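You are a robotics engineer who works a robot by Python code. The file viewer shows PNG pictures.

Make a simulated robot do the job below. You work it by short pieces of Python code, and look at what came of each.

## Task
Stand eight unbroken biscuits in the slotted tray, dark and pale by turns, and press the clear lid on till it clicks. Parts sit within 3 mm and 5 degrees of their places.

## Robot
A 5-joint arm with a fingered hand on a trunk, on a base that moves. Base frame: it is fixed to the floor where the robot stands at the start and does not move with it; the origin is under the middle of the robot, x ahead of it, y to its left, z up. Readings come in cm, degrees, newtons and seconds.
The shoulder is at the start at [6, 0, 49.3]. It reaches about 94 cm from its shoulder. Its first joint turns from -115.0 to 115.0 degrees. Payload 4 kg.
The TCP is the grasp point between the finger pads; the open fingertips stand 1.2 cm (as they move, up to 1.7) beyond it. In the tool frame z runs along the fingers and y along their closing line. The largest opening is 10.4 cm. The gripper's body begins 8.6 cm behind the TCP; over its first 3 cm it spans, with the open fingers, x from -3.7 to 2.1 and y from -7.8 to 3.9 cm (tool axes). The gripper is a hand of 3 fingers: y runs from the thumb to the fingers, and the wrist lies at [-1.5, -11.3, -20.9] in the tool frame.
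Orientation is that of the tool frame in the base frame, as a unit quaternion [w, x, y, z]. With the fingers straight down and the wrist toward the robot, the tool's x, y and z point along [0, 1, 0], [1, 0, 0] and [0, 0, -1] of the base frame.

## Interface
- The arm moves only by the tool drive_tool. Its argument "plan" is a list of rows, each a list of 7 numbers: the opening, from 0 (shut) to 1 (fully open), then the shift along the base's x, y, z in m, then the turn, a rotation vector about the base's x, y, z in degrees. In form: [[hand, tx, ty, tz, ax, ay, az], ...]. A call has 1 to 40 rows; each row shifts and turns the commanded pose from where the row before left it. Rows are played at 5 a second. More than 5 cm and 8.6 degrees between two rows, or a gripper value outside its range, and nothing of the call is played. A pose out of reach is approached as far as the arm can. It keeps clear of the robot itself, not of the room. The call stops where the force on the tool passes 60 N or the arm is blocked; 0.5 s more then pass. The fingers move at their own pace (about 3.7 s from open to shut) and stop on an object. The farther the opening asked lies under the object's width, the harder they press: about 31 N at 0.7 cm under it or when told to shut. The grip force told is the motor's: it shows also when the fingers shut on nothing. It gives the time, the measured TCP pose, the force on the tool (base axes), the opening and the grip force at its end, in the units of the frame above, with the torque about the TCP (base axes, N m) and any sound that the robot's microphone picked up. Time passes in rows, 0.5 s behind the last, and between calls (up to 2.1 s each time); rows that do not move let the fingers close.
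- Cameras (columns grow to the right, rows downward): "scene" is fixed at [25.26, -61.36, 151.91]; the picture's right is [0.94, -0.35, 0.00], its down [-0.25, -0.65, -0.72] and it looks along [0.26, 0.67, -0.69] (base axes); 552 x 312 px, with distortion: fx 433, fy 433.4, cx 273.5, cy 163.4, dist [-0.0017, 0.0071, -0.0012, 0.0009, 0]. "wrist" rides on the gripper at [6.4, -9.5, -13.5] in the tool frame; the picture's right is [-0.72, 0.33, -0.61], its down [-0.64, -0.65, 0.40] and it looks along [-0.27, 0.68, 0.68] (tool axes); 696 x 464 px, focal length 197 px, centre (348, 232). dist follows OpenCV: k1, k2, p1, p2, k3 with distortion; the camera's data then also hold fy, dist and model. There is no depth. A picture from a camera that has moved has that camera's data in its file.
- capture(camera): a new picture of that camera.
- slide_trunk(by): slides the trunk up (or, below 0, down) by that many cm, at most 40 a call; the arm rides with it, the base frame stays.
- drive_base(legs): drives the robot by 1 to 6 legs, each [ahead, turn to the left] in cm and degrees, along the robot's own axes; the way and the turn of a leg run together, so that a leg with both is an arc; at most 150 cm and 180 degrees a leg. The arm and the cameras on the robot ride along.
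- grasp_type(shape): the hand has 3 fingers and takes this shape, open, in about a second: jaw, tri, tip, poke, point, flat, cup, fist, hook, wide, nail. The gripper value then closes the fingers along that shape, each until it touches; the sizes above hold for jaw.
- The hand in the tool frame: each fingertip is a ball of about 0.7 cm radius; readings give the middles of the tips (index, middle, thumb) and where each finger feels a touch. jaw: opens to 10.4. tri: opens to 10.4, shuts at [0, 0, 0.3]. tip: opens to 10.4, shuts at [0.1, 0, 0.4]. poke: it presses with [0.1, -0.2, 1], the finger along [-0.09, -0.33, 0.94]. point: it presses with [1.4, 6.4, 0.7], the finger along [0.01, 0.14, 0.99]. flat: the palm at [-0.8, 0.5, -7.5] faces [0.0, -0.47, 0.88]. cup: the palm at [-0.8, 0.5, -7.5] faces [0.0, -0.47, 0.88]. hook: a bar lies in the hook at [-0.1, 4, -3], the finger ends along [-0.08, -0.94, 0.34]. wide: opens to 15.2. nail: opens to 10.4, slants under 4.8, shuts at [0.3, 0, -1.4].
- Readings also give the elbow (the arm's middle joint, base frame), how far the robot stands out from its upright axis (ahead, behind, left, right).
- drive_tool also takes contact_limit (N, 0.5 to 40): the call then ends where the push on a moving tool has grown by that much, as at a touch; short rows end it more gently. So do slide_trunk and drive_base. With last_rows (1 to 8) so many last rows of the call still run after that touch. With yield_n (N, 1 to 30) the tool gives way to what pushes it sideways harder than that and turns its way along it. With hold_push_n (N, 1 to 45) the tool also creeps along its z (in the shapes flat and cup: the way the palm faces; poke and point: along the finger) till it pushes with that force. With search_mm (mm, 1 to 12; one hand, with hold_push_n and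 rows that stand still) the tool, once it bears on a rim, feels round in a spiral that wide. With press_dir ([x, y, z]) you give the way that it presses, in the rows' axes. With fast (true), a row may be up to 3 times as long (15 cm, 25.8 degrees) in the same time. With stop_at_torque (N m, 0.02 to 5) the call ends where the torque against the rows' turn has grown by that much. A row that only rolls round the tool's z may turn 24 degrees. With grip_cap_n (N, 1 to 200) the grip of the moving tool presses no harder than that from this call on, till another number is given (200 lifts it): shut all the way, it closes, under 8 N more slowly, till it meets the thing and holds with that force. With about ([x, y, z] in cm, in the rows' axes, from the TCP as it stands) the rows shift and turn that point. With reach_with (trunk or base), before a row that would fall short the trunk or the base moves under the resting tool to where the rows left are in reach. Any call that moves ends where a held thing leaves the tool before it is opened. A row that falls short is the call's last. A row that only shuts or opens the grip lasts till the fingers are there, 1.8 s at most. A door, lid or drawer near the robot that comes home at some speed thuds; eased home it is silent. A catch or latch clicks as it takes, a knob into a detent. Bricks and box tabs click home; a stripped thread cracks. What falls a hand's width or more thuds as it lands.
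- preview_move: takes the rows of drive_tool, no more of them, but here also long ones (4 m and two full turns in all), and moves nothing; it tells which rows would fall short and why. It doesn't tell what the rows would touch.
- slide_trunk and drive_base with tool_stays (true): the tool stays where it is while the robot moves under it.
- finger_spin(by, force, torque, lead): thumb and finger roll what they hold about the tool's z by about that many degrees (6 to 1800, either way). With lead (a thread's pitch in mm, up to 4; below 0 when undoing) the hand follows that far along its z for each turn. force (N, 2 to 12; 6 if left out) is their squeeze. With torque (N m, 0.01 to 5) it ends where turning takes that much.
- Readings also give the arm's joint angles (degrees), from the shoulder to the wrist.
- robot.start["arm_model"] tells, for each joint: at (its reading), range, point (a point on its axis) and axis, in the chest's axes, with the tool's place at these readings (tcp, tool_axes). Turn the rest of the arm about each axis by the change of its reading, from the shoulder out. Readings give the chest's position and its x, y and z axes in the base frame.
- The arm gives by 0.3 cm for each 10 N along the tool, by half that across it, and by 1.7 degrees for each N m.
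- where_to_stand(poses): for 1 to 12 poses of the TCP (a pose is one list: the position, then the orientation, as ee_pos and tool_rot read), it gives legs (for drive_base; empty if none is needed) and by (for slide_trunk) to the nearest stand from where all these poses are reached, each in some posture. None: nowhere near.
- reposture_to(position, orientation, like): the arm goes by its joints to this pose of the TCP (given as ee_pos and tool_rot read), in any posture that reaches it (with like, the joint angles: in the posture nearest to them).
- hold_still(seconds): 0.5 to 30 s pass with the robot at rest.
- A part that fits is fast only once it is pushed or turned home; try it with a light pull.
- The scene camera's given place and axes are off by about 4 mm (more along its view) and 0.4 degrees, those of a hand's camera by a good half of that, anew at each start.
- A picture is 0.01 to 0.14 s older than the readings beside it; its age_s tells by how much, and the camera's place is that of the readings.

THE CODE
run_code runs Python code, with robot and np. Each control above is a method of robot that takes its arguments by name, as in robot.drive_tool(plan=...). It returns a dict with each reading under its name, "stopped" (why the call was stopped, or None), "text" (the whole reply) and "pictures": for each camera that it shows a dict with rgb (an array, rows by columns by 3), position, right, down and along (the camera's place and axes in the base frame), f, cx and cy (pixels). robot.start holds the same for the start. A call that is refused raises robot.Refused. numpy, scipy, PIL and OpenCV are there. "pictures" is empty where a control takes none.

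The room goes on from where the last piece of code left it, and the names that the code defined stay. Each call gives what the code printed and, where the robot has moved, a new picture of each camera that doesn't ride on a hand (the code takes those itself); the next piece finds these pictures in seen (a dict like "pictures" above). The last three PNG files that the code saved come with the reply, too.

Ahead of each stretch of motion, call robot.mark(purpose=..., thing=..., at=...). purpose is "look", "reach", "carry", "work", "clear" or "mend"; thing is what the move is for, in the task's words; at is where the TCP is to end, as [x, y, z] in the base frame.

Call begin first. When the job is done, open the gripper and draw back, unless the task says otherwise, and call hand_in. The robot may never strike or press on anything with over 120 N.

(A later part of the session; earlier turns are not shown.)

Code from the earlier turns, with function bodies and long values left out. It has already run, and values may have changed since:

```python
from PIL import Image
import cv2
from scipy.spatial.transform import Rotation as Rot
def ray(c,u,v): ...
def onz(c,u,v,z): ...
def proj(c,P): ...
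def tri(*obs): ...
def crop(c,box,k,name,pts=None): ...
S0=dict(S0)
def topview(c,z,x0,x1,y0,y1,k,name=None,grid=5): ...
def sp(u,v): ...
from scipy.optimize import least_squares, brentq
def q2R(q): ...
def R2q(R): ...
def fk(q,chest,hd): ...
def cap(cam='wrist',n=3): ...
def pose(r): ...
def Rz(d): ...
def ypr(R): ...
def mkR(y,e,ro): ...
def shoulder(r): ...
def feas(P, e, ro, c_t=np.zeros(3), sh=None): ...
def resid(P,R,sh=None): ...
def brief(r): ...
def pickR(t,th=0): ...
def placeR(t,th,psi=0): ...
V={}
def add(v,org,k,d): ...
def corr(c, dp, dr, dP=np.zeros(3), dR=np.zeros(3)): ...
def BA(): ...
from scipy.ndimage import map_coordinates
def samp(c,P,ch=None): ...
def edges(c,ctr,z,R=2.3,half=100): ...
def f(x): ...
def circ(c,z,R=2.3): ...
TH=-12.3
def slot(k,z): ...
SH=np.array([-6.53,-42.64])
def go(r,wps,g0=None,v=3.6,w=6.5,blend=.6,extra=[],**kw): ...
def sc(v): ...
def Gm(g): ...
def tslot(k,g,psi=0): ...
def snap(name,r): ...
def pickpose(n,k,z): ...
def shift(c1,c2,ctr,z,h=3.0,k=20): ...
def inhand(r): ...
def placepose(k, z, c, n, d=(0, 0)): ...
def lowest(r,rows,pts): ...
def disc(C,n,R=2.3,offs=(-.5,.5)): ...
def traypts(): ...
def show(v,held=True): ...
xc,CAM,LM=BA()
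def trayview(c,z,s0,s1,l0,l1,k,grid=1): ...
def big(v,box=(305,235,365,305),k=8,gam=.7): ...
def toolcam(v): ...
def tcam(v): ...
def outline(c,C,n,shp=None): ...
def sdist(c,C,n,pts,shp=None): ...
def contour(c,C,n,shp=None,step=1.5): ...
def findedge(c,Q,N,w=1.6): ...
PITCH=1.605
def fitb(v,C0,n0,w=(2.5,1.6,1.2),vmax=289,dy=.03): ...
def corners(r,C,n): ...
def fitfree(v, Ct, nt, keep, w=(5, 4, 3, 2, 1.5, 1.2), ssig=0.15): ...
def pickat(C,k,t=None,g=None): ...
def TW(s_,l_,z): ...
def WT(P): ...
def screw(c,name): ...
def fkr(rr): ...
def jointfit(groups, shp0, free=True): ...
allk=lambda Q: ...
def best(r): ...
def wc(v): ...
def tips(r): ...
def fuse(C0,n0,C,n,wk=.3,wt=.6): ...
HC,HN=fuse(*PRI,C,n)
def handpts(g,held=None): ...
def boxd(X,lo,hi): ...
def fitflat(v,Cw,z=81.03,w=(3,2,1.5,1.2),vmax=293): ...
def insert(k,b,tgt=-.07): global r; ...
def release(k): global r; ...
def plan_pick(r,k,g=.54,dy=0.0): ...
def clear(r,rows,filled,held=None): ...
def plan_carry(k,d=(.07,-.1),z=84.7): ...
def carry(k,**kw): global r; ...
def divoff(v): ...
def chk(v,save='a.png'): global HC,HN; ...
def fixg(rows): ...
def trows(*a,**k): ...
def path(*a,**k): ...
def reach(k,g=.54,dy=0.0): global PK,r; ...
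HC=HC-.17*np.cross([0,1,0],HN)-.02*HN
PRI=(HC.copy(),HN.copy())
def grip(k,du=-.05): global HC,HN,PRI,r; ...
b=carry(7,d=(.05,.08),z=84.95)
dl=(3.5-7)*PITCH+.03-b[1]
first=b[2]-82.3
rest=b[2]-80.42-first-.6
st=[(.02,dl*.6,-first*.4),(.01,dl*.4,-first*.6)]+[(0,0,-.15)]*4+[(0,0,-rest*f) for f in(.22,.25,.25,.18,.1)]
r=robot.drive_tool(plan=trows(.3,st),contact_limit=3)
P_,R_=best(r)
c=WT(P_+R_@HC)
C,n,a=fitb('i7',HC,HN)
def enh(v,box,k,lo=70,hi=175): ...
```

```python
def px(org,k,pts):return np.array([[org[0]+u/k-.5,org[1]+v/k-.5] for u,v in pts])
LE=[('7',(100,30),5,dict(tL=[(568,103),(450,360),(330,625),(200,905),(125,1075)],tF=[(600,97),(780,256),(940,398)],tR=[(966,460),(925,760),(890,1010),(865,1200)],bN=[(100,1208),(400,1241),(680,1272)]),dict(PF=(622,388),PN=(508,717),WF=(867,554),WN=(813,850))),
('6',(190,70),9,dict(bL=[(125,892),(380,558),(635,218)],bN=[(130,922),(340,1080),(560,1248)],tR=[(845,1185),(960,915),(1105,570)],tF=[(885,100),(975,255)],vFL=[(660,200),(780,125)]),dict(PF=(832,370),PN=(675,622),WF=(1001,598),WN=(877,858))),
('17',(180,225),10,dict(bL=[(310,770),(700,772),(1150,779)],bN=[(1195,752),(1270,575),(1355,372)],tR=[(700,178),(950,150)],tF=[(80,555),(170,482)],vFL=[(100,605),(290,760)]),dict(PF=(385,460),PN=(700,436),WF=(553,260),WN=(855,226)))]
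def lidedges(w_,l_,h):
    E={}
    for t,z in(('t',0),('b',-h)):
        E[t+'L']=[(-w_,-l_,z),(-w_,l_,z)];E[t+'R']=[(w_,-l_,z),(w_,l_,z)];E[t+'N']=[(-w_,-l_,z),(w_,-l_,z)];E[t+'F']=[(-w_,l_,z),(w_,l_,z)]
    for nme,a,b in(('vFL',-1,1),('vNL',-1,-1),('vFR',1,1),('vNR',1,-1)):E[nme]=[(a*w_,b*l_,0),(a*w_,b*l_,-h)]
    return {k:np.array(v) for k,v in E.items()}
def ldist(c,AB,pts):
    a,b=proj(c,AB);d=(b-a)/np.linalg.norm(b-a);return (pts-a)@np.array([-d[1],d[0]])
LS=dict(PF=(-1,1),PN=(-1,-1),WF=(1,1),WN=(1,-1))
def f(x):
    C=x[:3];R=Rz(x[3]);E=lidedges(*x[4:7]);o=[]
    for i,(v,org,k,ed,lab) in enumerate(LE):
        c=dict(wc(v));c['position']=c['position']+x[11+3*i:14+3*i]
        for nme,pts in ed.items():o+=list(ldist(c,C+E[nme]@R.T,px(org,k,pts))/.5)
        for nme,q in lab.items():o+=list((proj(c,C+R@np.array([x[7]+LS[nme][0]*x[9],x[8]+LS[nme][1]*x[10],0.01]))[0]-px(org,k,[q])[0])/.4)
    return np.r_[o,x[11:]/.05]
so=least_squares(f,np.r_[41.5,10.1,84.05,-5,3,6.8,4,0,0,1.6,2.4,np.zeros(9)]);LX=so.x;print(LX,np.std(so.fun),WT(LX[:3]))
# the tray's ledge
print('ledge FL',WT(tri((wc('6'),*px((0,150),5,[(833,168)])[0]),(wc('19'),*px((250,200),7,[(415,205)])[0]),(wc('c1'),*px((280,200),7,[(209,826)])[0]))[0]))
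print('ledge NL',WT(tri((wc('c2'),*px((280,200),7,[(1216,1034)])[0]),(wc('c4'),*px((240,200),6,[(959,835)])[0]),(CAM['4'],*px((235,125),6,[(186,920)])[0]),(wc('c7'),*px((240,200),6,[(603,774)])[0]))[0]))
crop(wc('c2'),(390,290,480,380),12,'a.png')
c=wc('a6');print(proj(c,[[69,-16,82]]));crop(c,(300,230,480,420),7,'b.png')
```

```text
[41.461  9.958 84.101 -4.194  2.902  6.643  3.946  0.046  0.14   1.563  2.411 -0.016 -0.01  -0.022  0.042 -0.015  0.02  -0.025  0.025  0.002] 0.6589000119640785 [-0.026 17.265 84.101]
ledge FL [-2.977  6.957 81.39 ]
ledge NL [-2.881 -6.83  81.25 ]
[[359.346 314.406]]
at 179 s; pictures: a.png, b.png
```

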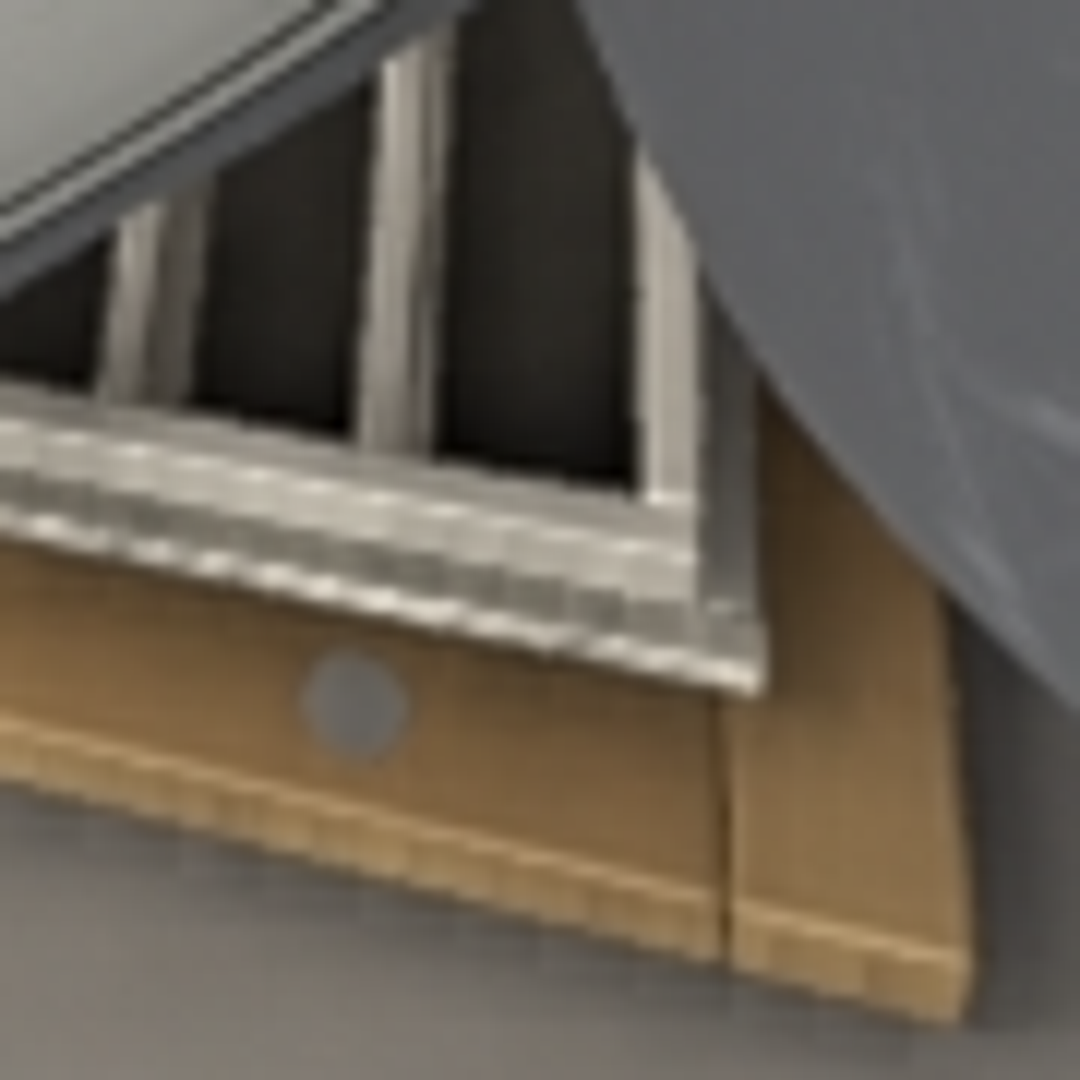

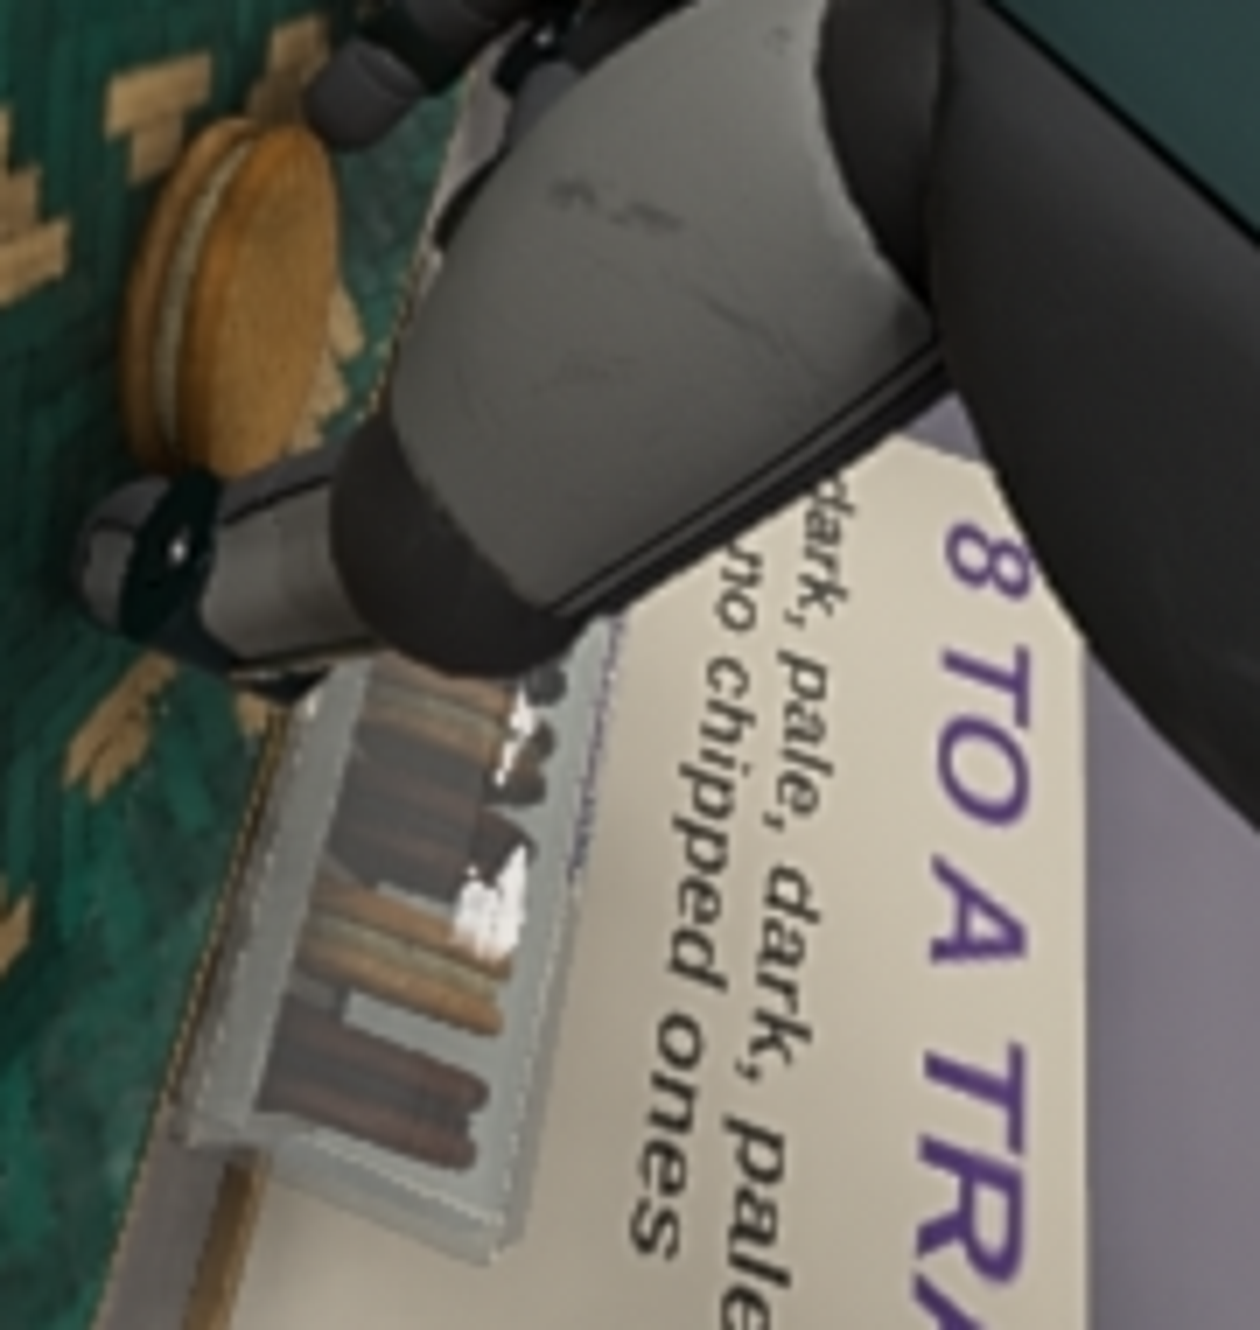

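```python
LIDC=LX[:3]+Rz(LX[3])@np.array([.02,.12,0]);LYAW=LX[3];LDIM=(2.9,6.77,4.0)
j_t=np.array([0,0,.35])
def lidpose(z):
    C=np.r_[LIDC[:2],z]
    t=brentq(lambda t:resid(C-placeR(t,LYAW)@j_t,placeR(t,LYAW)),5,70);R=placeR(t,LYAW);_,e,ro=ypr(R)
    return C-R@j_t,e,ro,R,t
P,e,ro,R,t=lidpose(82.9);print(P,e,ro,t)
P0,R0=best(r);_,e0,ro0=ypr(R0)
wps=[(P0+Rz(TH)@np.array([0,-1,4.8]),e0,ro0,.56),(P+[0,0,4.8],e,ro,.9)]
assert clear(r,path(r,wps,g0=.52,v=2.4,start=best(r)),8)[:3].min()>.15
robot.mark(purpose='reach',thing='clear lid',at=[float(a) for a in P])
r=go(r,wps,g0=.52,v=2.4)
r=robot.grasp_type(shape='jaw');brief(r);snap('L0',r)
def lidpts(C,R):
    return np.vstack([C+(a+np.outer(np.linspace(0,1,max(5,int(np.linalg.norm(b-a)*1.5))),b-a))@R.T for a,b in lidedges(*LDIM).values()])
c=wc('L0');crop(c,(240,190,470,380),6,'a.png',proj(c,lidpts(LIDC,Rz(LYAW))));print(WT(tips(r)))
```

```text
[41.468  9.778 83.081] 24.433105187228893 69.97721392350138 31.197386186409787
[[ 0.2  1.2  2.4  3.   3.1  3.2  3.3  3.4  3.5  3.4  3.6  4.2  4.3  4.7  4.9]
 [ 0.8  2.5  4.1  4.6  4.7  4.7  4.8  4.8  4.9  5.3  5.8  6.5  6.7  6.9  7.1]
 [15.2 15.6 15.6 14.2 12.1  9.9  7.8  5.8  4.1  3.1  2.9  3.   3.   3.1  3.1]
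 [ 2.4  3.6  5.   5.4  5.4  5.3  5.3  5.2  5.2  5.2  5.1  5.1  5.   5.   5. ]]
t 181.8 P [41.7   9.57 87.72] ypr [44.34  24.692 70.201] F [-0.1, -0.1, -0.7] M [0.03, -0.03, 0.01] open 9.36 ff 0.0 tips [[-0.04, 5.32, 0.31], [-0.89, -0.34, -4.74], [-0.02, -5.47, 0.37]] stop None res -0.23
  > joints allow a turn about the tool's z of: [0.0, 0.0]
t 182.7 P [41.69  9.54 87.71] ypr [44.427 24.689 70.311] F [0.3, 1.1, 0.4] M [-0.01, -0.01, 0.01] open 9.88 ff 0.1 tips [[0.58, 5.88, 0.3], [-1.14, 5.22, 0.37], [0.01, -5.95, 0.27]] stop None res -0.37
[[ 5.917 18.366 88.046]
 [ 5.369 17.449 86.543]
 [-5.757 16.406 87.649]]
at 183 s; pictures: scene, a.png
```

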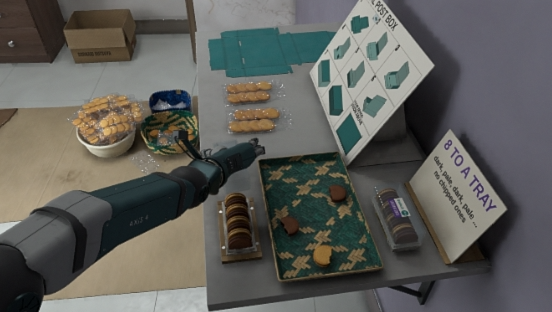

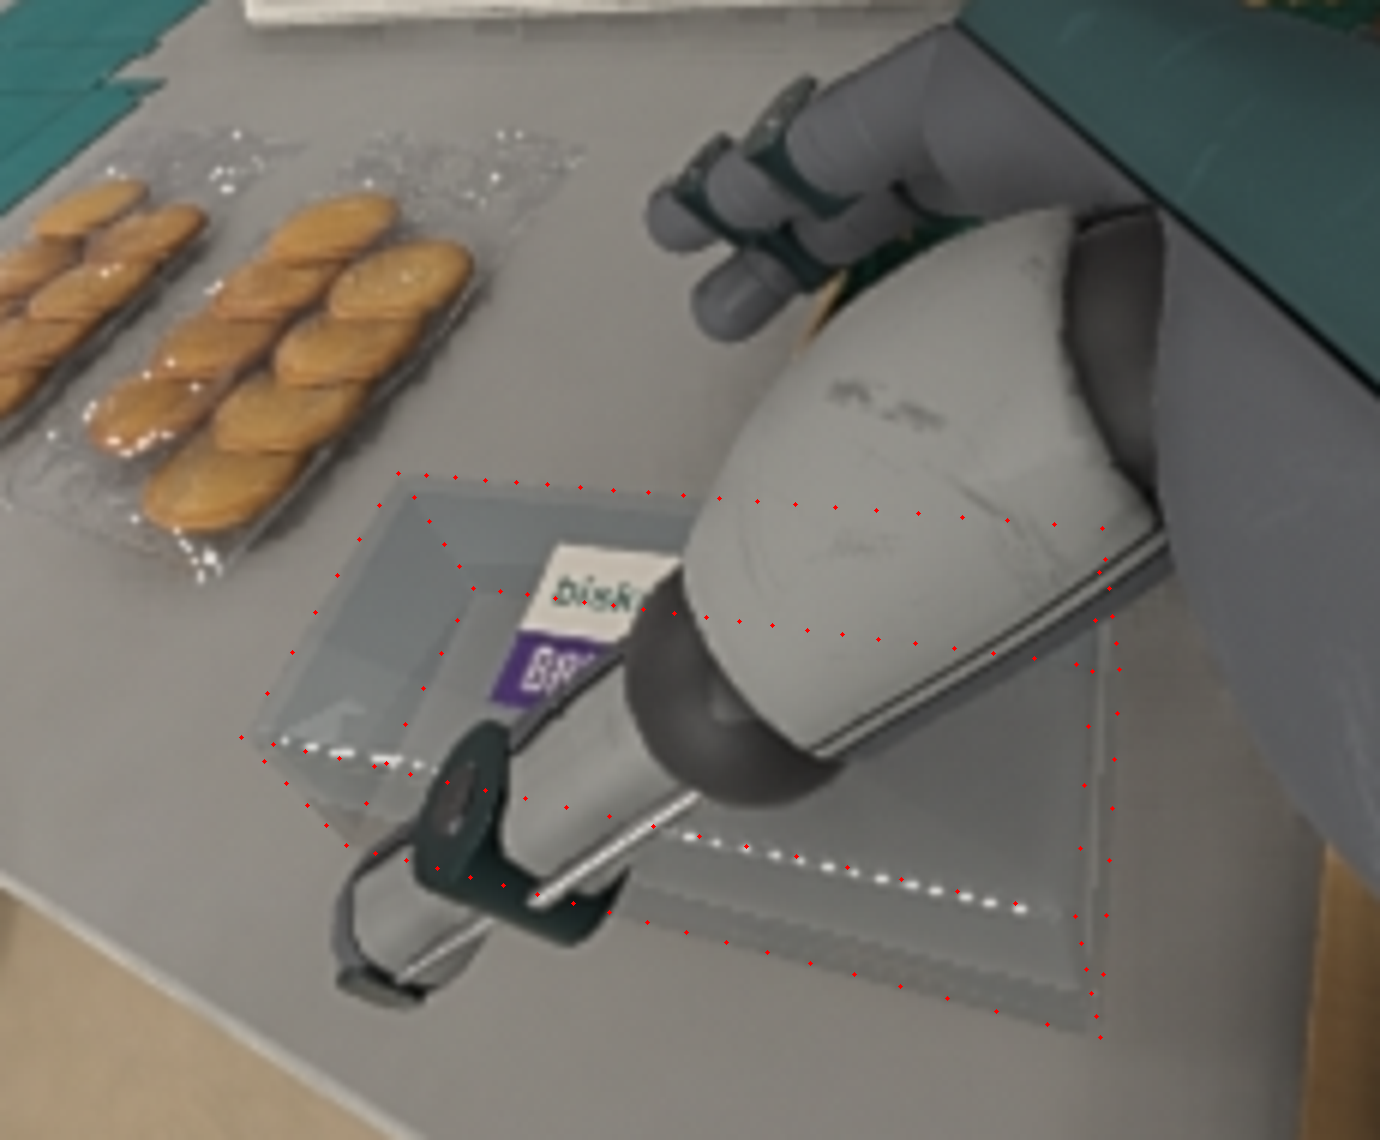

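```python
P_,R_=pose(robot.start);cS=corr(S0,xc[6:9],xc[9:12])
for nme,q,xx in[('MCP',(515,765),-1.85),('PIP',(640,935),-1.5),('DIP',(700,1040),-1.3),('tip',(724,1075),-1.12),('iMCP',(605,705),.6),('iPIP',(697,870),.6),('side',(415,740),-3.6)]:
    o,d=ray(cS,*px((0,80),5,[q])[0]);o=R_.T@(o-P_);d=R_.T@d;print(nme,o+d*(xx-o[0])/d[0],d)
for nme,qs,qw in[('MCP',(515,765),None),('iPIP',(697,870),(790,165)),('iDIP',(752,965),(700,190)),('PIP',(640,935),(810,250)),('iMCP',(605,705),(960,100))]:
    if qw:
        o,d=ray(cS,*px((0,80),5,[qs])[0]);o=R_.T@(o-P_);d=R_.T@d;o2,d2=ray(tcam('L0'),*px((240,190),6,[qw])[0])
        A=2*np.eye(3)-np.outer(d,d)-np.outer(d2,d2);print(nme,np.linalg.solve(A,o-d*(d@o)+o2-d2*(d2@o2)))
def lidpose(z,dy=0):
    C=np.r_[LIDC[:2],z]
    t=brentq(lambda t:resid(C-placeR(t,LYAW+dy)@j_t,placeR(t,LYAW+dy)),5,70);R=placeR(t,LYAW+dy);_,e,ro=ypr(R)
    return C-R@j_t,e,ro,R,t
for dy in(0,2,2.5,3,4):
    P,e,ro,R,t=lidpose(82.95,dy);R2=feas(TW(0,0,84.3),e,ro,j_t);print(dy,t,'natural yaw change',ypr(R2)[0]-ypr(R)[0])
crop(sc('L0'),(190,120,290,270),8,'a.png')
```

```text
MCP [ -1.85   14.118 -12.052] [ 0.08  -0.937  0.341]
PIP [-1.5   13.175 -7.246] [ 0.083 -0.902  0.424]
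DIP [-1.3    9.838 -2.743] [ 0.079 -0.879  0.47 ]
tip [-1.12   8.213 -0.767] [ 0.079 -0.87   0.486]
iMCP [  0.6    10.096 -10.64 ] [ 0.123 -0.933  0.339]
iPIP [ 0.6    8.994 -5.793] [ 0.117 -0.903  0.414]
side [ -3.6    23.802 -16.685] [ 0.054 -0.948  0.312]
iPIP [ 1.156  4.01  -3.533]
iDIP [ 1.081  5.146 -1.056]
PIP [-0.44   3.863 -2.782]
iMCP [ 1.677  1.495 -7.542]
0 31.197386186409787 natural yaw change -9.62947597028618
2 37.11024105904745 natural yaw change -9.629256323534314
2.5 38.39563642154451 natural yaw change -9.628509427511048
3 39.621401229122945 natural yaw change -9.627536892956336
4 41.91752857559189 natural yaw change -9.62498300720118
at 183 s; pictures: a.png
```

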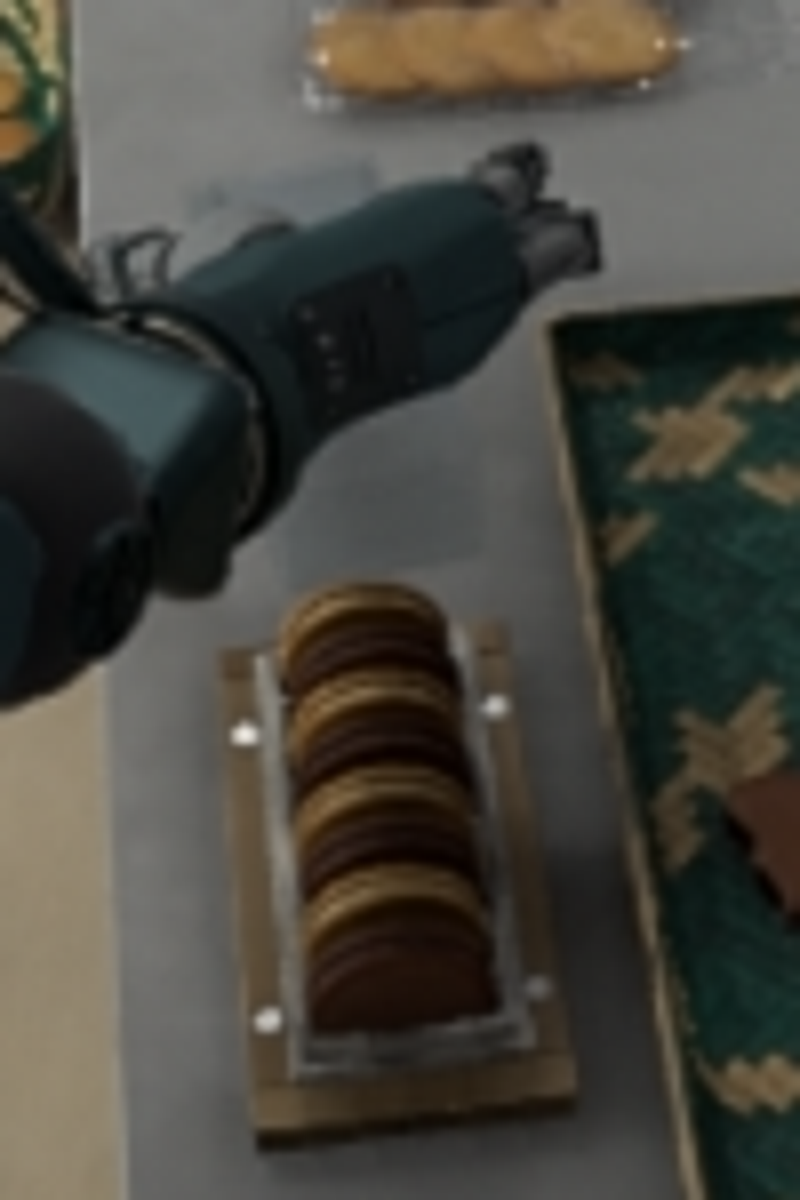

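```python
P,e,ro,R,t=lidpose(82.95,2)
r=go(r,[(P+[0,0,2.6],e,ro,.7),(P,e,ro,.68)],g0=.8,v=.5,w=2,contact_limit=3.5);snap('L1',r);print(WT(tips(r)))
c=wc('L1');crop(c,(220,170,480,400),5,'a.png',proj(c,lidpts(LIDC,Rz(LYAW))))
print(Rz(-LYAW)@(tips(r)-LIDC).T)
```

```text
t 185.4 P [41.35  9.72 83.17] ypr [44.467 28.424 65.706] F [-0.1, 0.4, -0.1] M [0.0, 0.02, -0.02] open 7.13 ff 0.0 tips [[0.56, 4.21, 0.38], [-1.06, 4.3, 0.39], [0.02, -4.22, 0.32]] stop None res -0.01
  > joints allow a turn about the tool's z of: [0.0, 0.0]
[[ 4.03  18.373 83.472]
 [ 4.288 17.443 82.168]
 [-4.206 16.536 83.063]]
[[ 4.152  4.276 -4.26 ]
 [ 0.405 -0.552 -0.252]
 [-0.628 -1.933 -1.038]]
at 185 s; pictures: scene, a.png
```

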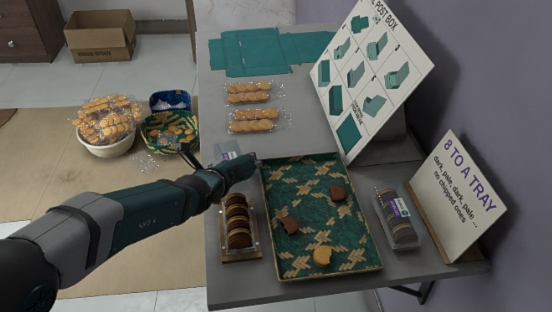

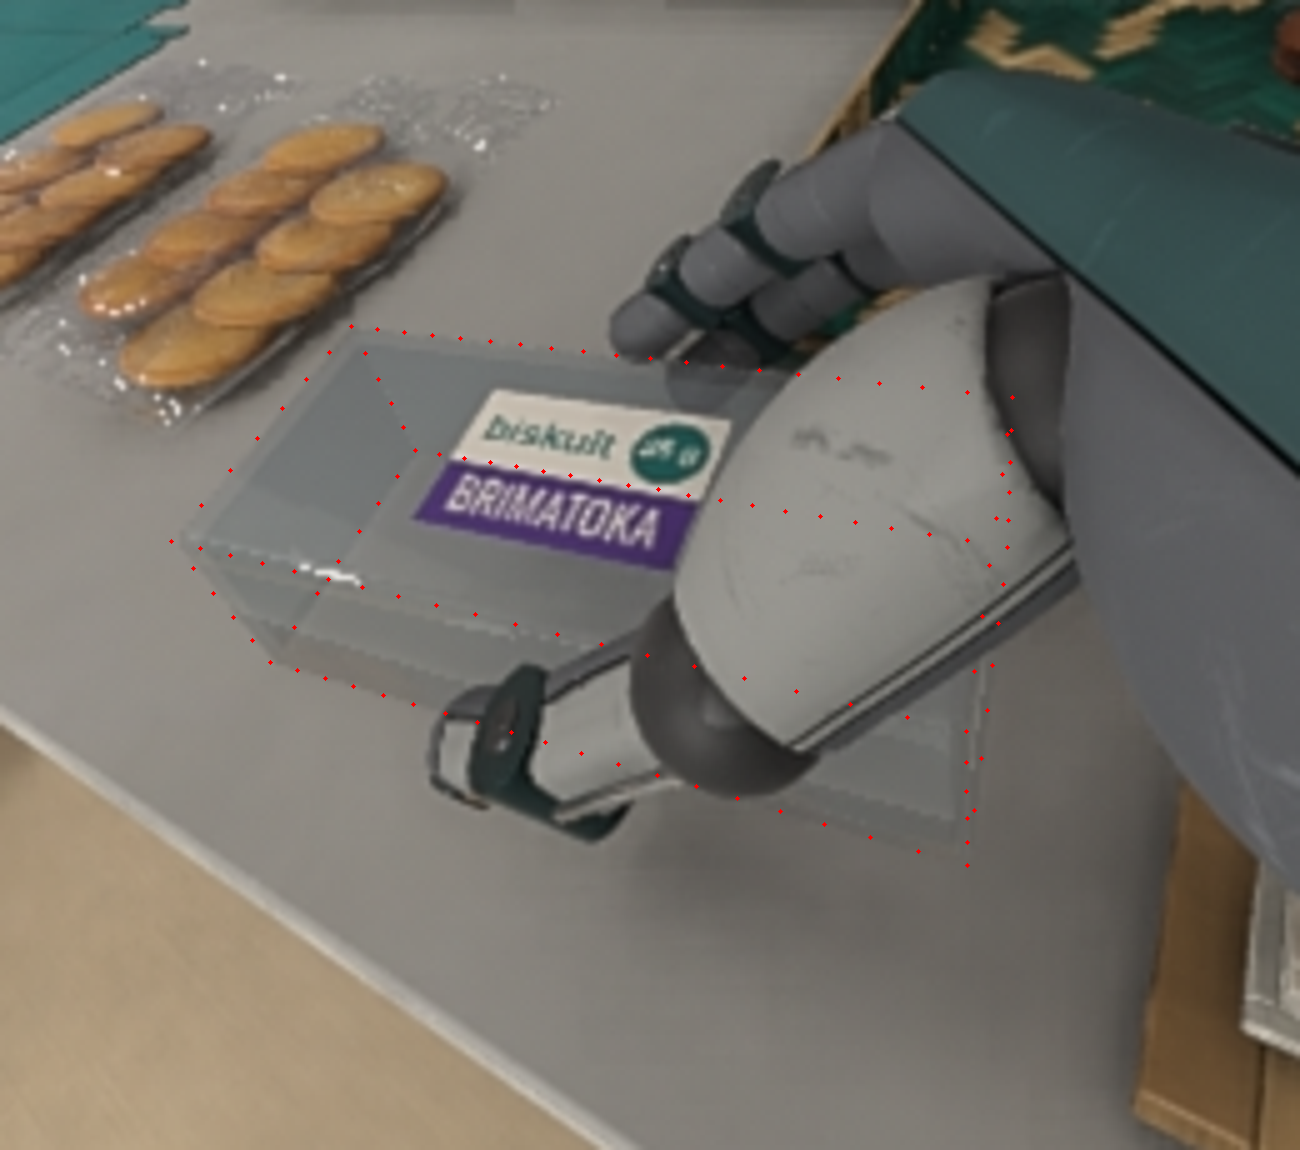

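```python
r=robot.drive_tool(plan=trows(.4,[(0,0,0),(0,0,0)]),grip_cap_n=12);brief(r);snap('L2',r)
LDIM=(2.89,6.69,3.97)
c=wc('L2');crop(c,(220,170,480,400),5,'a.png',proj(c,lidpts(LIDC,Rz(LYAW))))
Image.fromarray(enh('L2',(240,220,440,360),7,70,170)).save('b.png')
```

```text
t 186.4 P [41.35  9.71 83.18] ypr [44.467 28.424 65.706] F [-0.4, 0.0, 0.5] M [-0.02, 0.02, -0.02] open 5.4 ff 12.2 tips [[0.59, 3.51, 0.42], [-1.09, 3.47, 0.35], [-0.06, -3.48, 0.3]] stop None res -0.02
  > mean force: [0.22, 0.06, 0.01]
  > touch: [[0.65, 2.95, 0.37], [-1.07, 3.03, 0.41], [-0.03, -2.84, 0.26]]
  > joints allow a turn about the tool's z of: [0.0, 0.0]
at 186 s; pictures: scene, a.png, b.png
```

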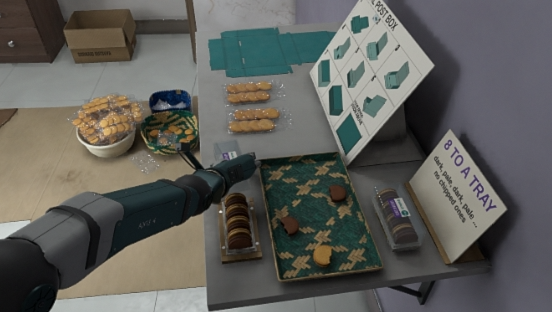

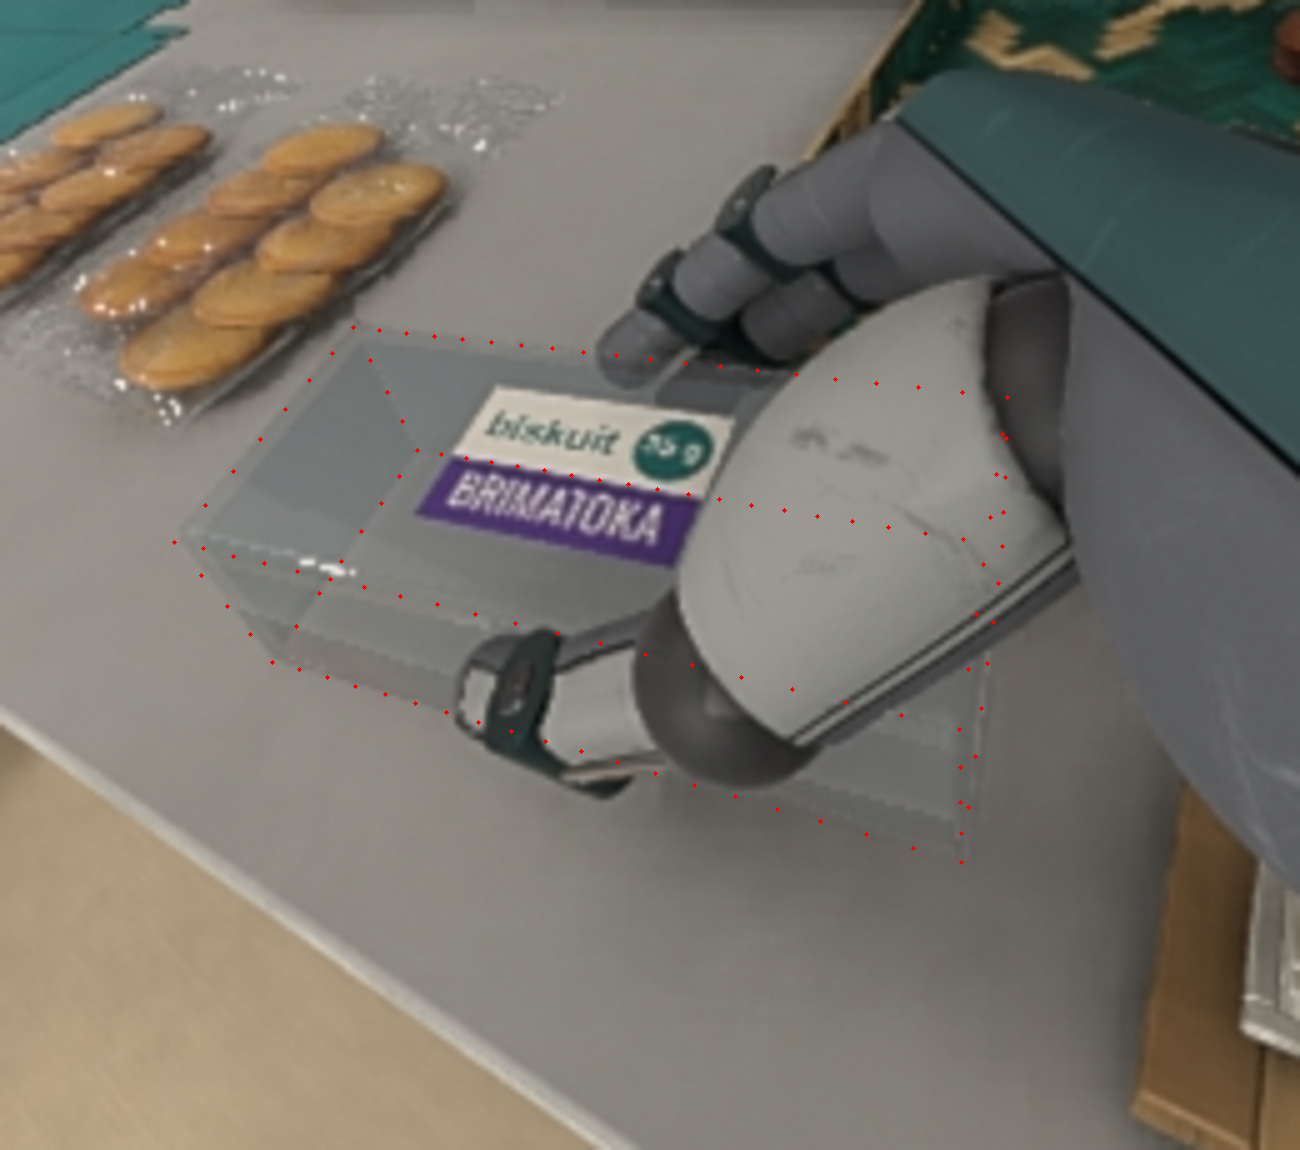

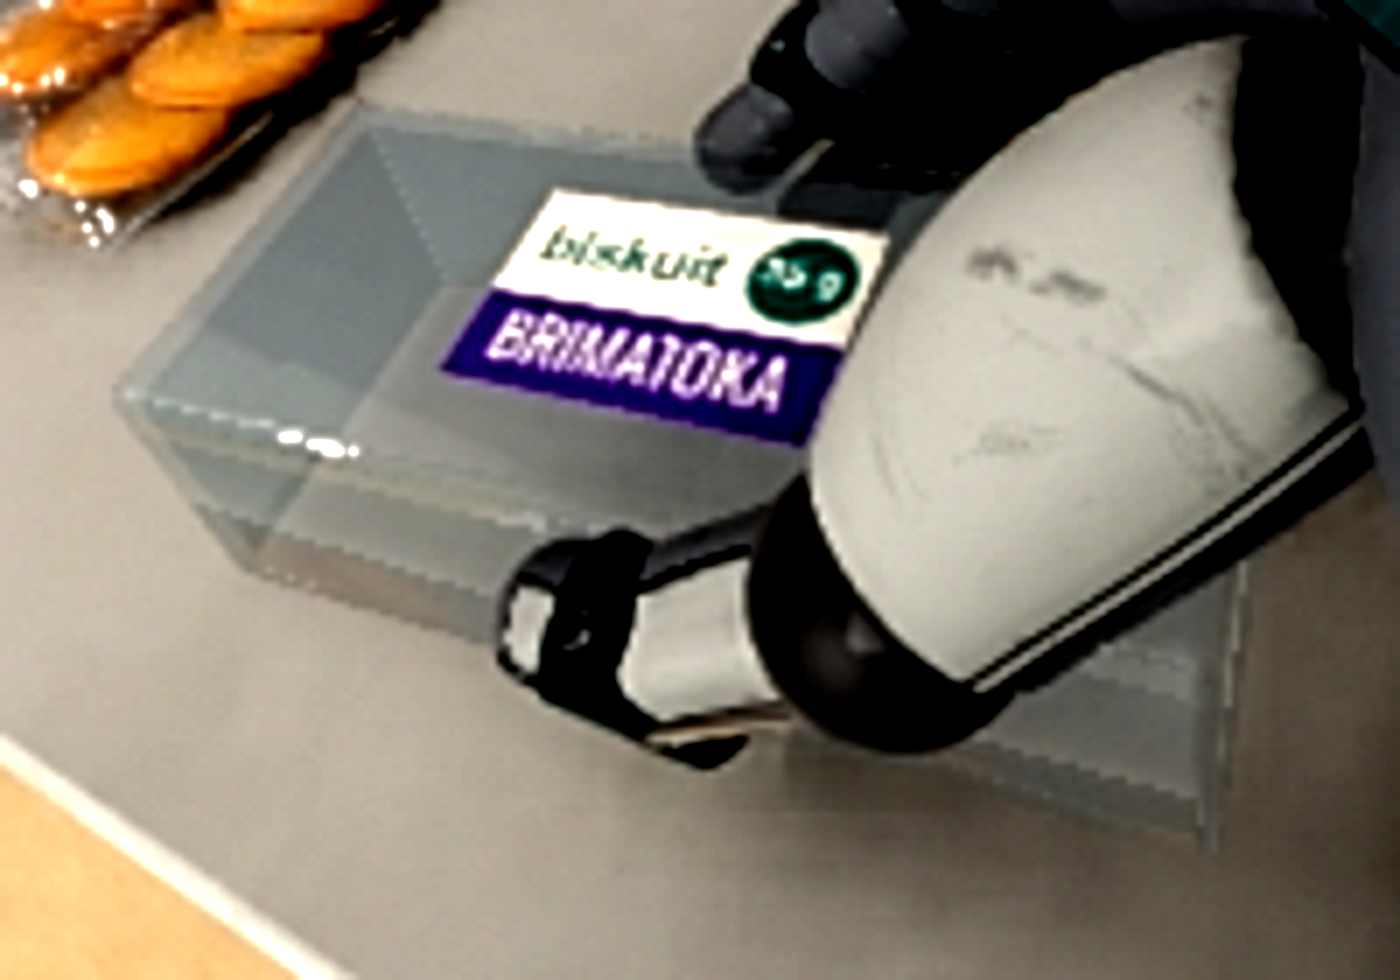

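```python
P1_,R1_=best(V['L1']['r']);LT0=(R1_.T@(LIDC-P1_),R1_.T@Rz(LYAW))
gx,gy=np.meshgrid(np.arange(-1.75,1.8,.07),np.arange(-1.9,2.65,.07));LABP=np.c_[gx.ravel(),gy.ravel(),np.zeros(gx.size)]
def smooth(c):
    c=dict(c);c['rgb']=cv2.GaussianBlur(c['rgb'].astype(np.float32),(0,0),.7);return c
REF=samp(smooth(tcam('L1')),LT0[0]+LABP@LT0[1].T).mean(1)
w_,l_,h_=LDIM
SEG=[('bL',[(-w_,6.2,-h_),(-w_,2.8,-h_)],1),('bLn',[(-w_,-4.0,-h_),(-w_,-6.2,-h_)],1),('tR',[(w_,2.2,0),(w_,6.2,0)],1),('tF',[(2.4,l_,0),(-2.4,l_,0)],1),('vFL',[(-w_,l_,-.5),(-w_,l_,-3.6)],1)]
def segprof(c,C,R,AB,t=np.arange(-5,5.01,.1)):
    a,b=proj(c,C+np.array(AB)@R.T);d=(b-a)/np.linalg.norm(b-a);m=np.array([-d[1],d[0]])
    uv=(a+np.outer(np.linspace(0,1,40),b-a))[:,None]+t[None,:,None]*m
    return map_coordinates(c['rgb'].astype(float).mean(2),[uv[...,1],uv[...,0]],order=1).mean(0),(a+b)/2,m
def lidfit(v,x0=np.zeros(6),segs=(0,1,2,3,4)):
    c=smooth(tcam(v));c0=smooth(tcam('L1'))
    un=lambda x:(LT0[0]+LT0[1]@x[:3],LT0[1]@Rot.from_rotvec(x[3:],degrees=True).as_matrix())
    def ph(x):
        C,R=un(x);I=samp(c,C+LABP@R.T).mean(1);A=np.c_[I,np.ones(len(I))];return (A@np.linalg.lstsq(A,REF,rcond=None)[0]-REF)/60
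    pr=lambda x:(x-x0)/np.array([.3,.3,.3,2,2,2])
    x=least_squares(lambda x:np.r_[ph(x),pr(x)],x0+1e-3,diff_step=None,x_scale=[.1]*3+[1]*3).x
    for it in range(2):
        ob=[]
        for i in segs:
            AB=SEG[i][1];g0=np.gradient(segprof(c0,*LT0,AB)[0]);p,q,m=segprof(c,*un(x),AB);g=np.gradient(p)
            cc=[np.corrcoef(g0[25:76],g[25+s_:76+s_])[0,1] for s_ in range(-20,21)];j=np.argmax(cc)
            if cc[j]>.75:ob.append((i,q+m*(j-20)*.1))
        x=least_squares(lambda x:np.r_[ph(x),pr(x),[ldist(c,un(x)[0]+np.array(SEG[i][1])@un(x)[1].T,q)/.25 for i,q in ob]],x,x_scale=[.1]*3+[1]*3).x
    C,R=un(x);P_,R_=best(V[v]['r'])
    print(v,'in hand',x,[SEG[i][0] for i,q in ob],'| top',WT(P_+R_@C),'bottom',WT(P_+R_@(C+R@[0,0,-h_])),'rot',Rot.from_matrix(Rz(-TH)@R_@R).as_rotvec(degrees=True))
    return x,C,R
lidfit('L1');xl,LC,LR=lidfit('L2')
robot.mark(purpose='carry',thing='clear lid',at=[float(a) for a in TW(0,-.3,84.5)])
r=robot.drive_tool(plan=trows(.4,[(0,0,.4),(0,0,1),(0,-.1,1.5),(0,-.4,1.5),(0,-.7,1),(0,-.6,.5)]));brief(r);snap('L3',r)
xl,LC,LR=lidfit('L3',xl)
def showlid(v,box=(220,170,480,400),k=5,name='a.png'):
    P_,R_=best(V[v]['r']);c=wc(v);crop(c,box,k,name,proj(c,lidpts(P_+R_@LC,R_@LR)))
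showlid('L3')
```

```text
L1 in hand [-0. -0.  0. -0.  0. -0.] ['bL', 'bLn', 'tR', 'tF', 'vFL'] | top [-0.023 17.387 84.101] bottom [-0.023 17.387 80.131] rot [-0.     0.     8.106]
L2 in hand [ 0.021 -0.058  0.075  0.216  0.691 -0.236] ['bL', 'bLn', 'tR', 'tF', 'vFL'] | top [ 0.007 17.329 84.183] bottom [-0.043 17.337 80.213] rot [0.167 0.705 7.87 ]
t 188.1 P [40.91  7.93 89.11] ypr [43.733 28.682 65.008] F [0.1, -1.1, -0.4] M [-0.02, -0.01, 0.03] open 5.36 ff 11.8 tips [[0.59, 3.51, 0.42], [-1.14, 3.42, 0.39], [-0.06, -3.48, 0.3]] stop None res -0.11
  > touch: [[0.59, 3.0, 0.41], [-1.07, 2.9, 0.4], [0.01, -3.02, 0.33]]
  > joints allow a turn about the tool's z of: [0.0, 0.0]
L3 in hand [ 0.036 -0.027 -0.014  1.173  0.894  0.129] ['bL', 'bLn', 'tR', 'tF', 'vFL'] | top [-0.159 15.611 89.955] bottom [-0.203 15.65  85.986] rot [0.594 0.595 7.852]
at 188 s; pictures: scene, a.png
```

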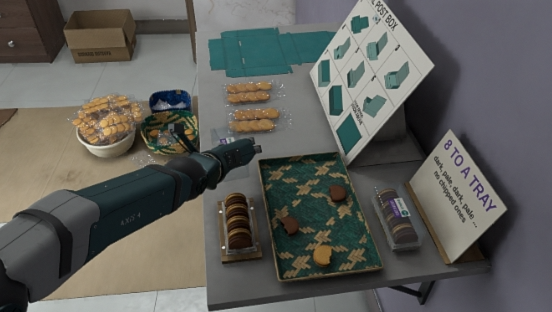

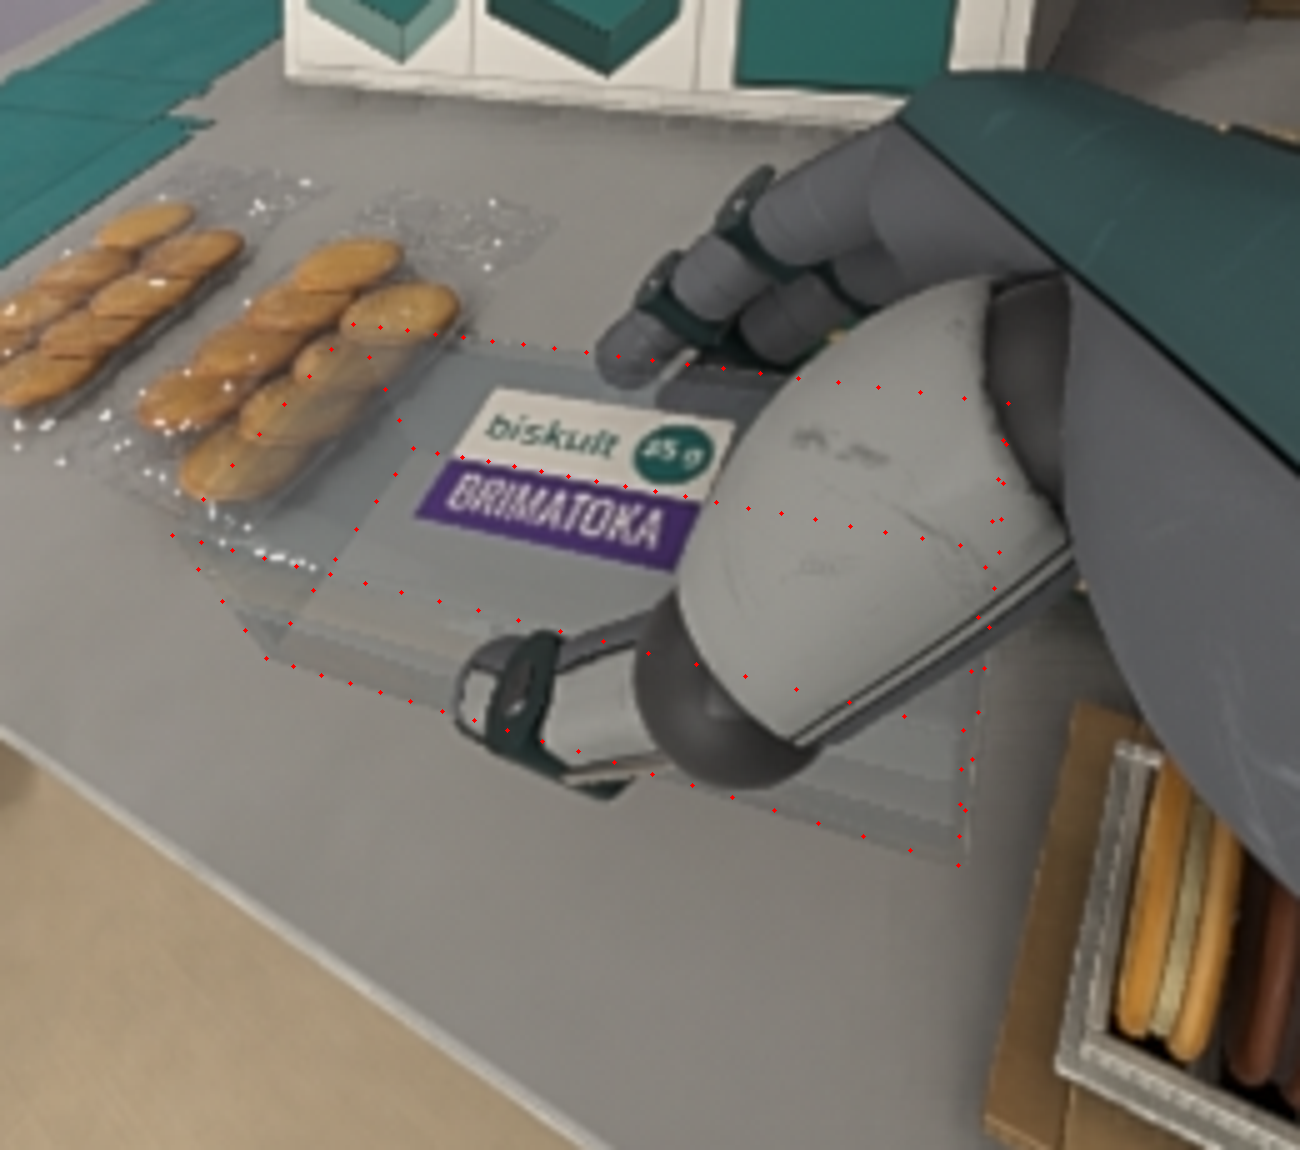

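```python
x2=lidfit('L2')[0];x3=lidfit('L3',x2,segs=(0,1,4))[0]
xm=(x2+x3+xl)/3;print(xm)
LC,LR=LT0[0]+LT0[1]@xm[:3],LT0[1]@Rot.from_rotvec(xm[3:],degrees=True).as_matrix()
def lidplace(zb,d=(0,0),sh=None,tilt=(0,0)):
    cb=LC+LR@[0,0,-h_];C=TW(d[0],d[1],zb)
    up=Rz(TH)@Rot.from_rotvec([tilt[0],tilt[1],0],degrees=True).as_matrix()[:,2]
    so=least_squares(lambda x:feas(C,x[0],x[1],cb,sh)@LR[:,2]-up,[28,66]);e,ro=so.x;R=feas(C,e,ro,cb,sh)
    return C-R@cb,e,ro,Rot.from_matrix(Rz(-TH)@R@LR).as_rotvec(degrees=True)[2]
hd=np.array([.146,.9893])
res_=np.mean([resid(*best(V[v]['r'])) for v in ['c1','c2','c3','c4','c5','c6','c7','i1','i2','i3','i4','i5','i6','i7']]);print('mean resid',res_,[round(resid(*best(V[v]['r'])),2) for v in('L1','L2','L3')])
for dd in(0,-1,-1.5,-2):print(dd,lidplace(82.3,sh=SH+hd*dd))
# tray heading from the ledge's long edge in several views
for v in['c2','c3','c4','c5','c6','c7','r3','r7']:
    c=wc(v);ss=np.arange(-3.6,-2.6,.01);o=[]
    for l0 in(-5.5,-3,0,3,5.5):
        I=np.mean([samp(c,np.array([TW(s_,l0+dl,81.3) for s_ in ss]))[:,2] for dl in np.linspace(-.8,.8,9)],0);g=I[10:]-I[:-10];o.append(ss[g.argmax()+5])
    print(v,np.round(o,2))
```

```text
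L2 in hand [ 0.021 -0.058  0.075  0.216  0.691 -0.236] ['bL', 'bLn', 'tR', 'tF', 'vFL'] | top [ 0.007 17.329 84.183] bottom [-0.043 17.337 80.213] rot [0.167 0.705 7.87 ]
L3 in hand [ 0.024 -0.038  0.003  1.305  0.706  0.096] ['bL', 'bLn', 'vFL'] | top [-0.17  15.599 89.973] bottom [-0.202 15.648 86.003] rot [0.738 0.416 7.82 ]
[ 0.027 -0.041  0.021  0.898  0.764 -0.004]
mean resid -0.058564811179025664 [np.float64(-0.11), np.float64(-0.12), np.float64(-0.06)]
0 (array([37.681, -7.245, 85.397]), np.float64(28.63322233940951), np.float64(64.41657545718134), np.float64(-0.9486849790297079))
-1 (array([37.685, -7.247, 85.397]), np.float64(28.633222339484377), np.float64(64.41657545731667), np.float64(-0.22233923458179078))
-1.5 (array([37.687, -7.248, 85.397]), np.float64(28.633222339694658), np.float64(64.41657545707643), np.float64(0.1340824231928797))
-2 (array([37.689, -7.248, 85.397]), np.float64(28.63322233965453), np.float64(64.41657545693872), np.float64(0.4860816258491233))
c2 [-2.87 -2.87 -2.87 -2.86 -2.86]
c3 [-2.88 -2.88 -2.89 -2.87 -2.85]
c4 [-2.92 -2.92 -2.91 -2.91 -2.92]
c5 [-2.84 -2.83 -2.83 -2.83 -2.83]
c6 [-2.88 -2.87 -2.87 -2.87 -2.84]
c7 [-2.96 -2.96 -2.96 -2.95 -2.95]
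r3 [-2.83 -3.3  -3.5  -2.85 -2.83]
r7 [-3.32 -2.82 -2.82 -2.83 -2.8 ]
at 188 s; pictures: none, as the robot has not moved
```

```python
r0=r
r=robot.drive_base(legs=[[-1.15,0]]);brief(r)
print(r0['robot x, y, heading'],r0['chest position'],r['robot x, y, heading'],r['chest position'],r['chest axes'][0],np.array(r['ee_pos'])-r0['ee_pos'],np.array(r['elbow'])-r0['elbow'],r0['joint angles'],r['joint angles'])
```

```text
t 188.9 P [40.74  6.92 89.02] ypr [43.733 28.682 65.008] F [0.4, 0.5, -0.1] M [0.02, 0.01, 0.01] open 5.36 ff 12.4 tips [[0.59, 3.51, 0.42], [-1.14, 3.42, 0.39], [-0.06, -3.48, 0.3]] stop None res -0.84
  > touch: [[0.62, 3.07, 0.37], [-1.07, 2.93, 0.35], [0.05, -3.01, 0.32]]
[-7.54, -48.62, 81.6] [-7.23, -48.47, 83.07] [-7.62, -49.8, 81.4] [-7.38, -49.68, 83.3] [0.1459, 0.9893, -0.0003] [-0.17 -1.01 -0.09] [-0.02 -0.96  0.08] [37.8, 20.6, 0.0, 97.2, 0.0, 0.8, 65.1] [37.8, 20.7, 0.0, 97.0, 0.0, 0.9, 65.1]
at 189 s; pictures: scene
```

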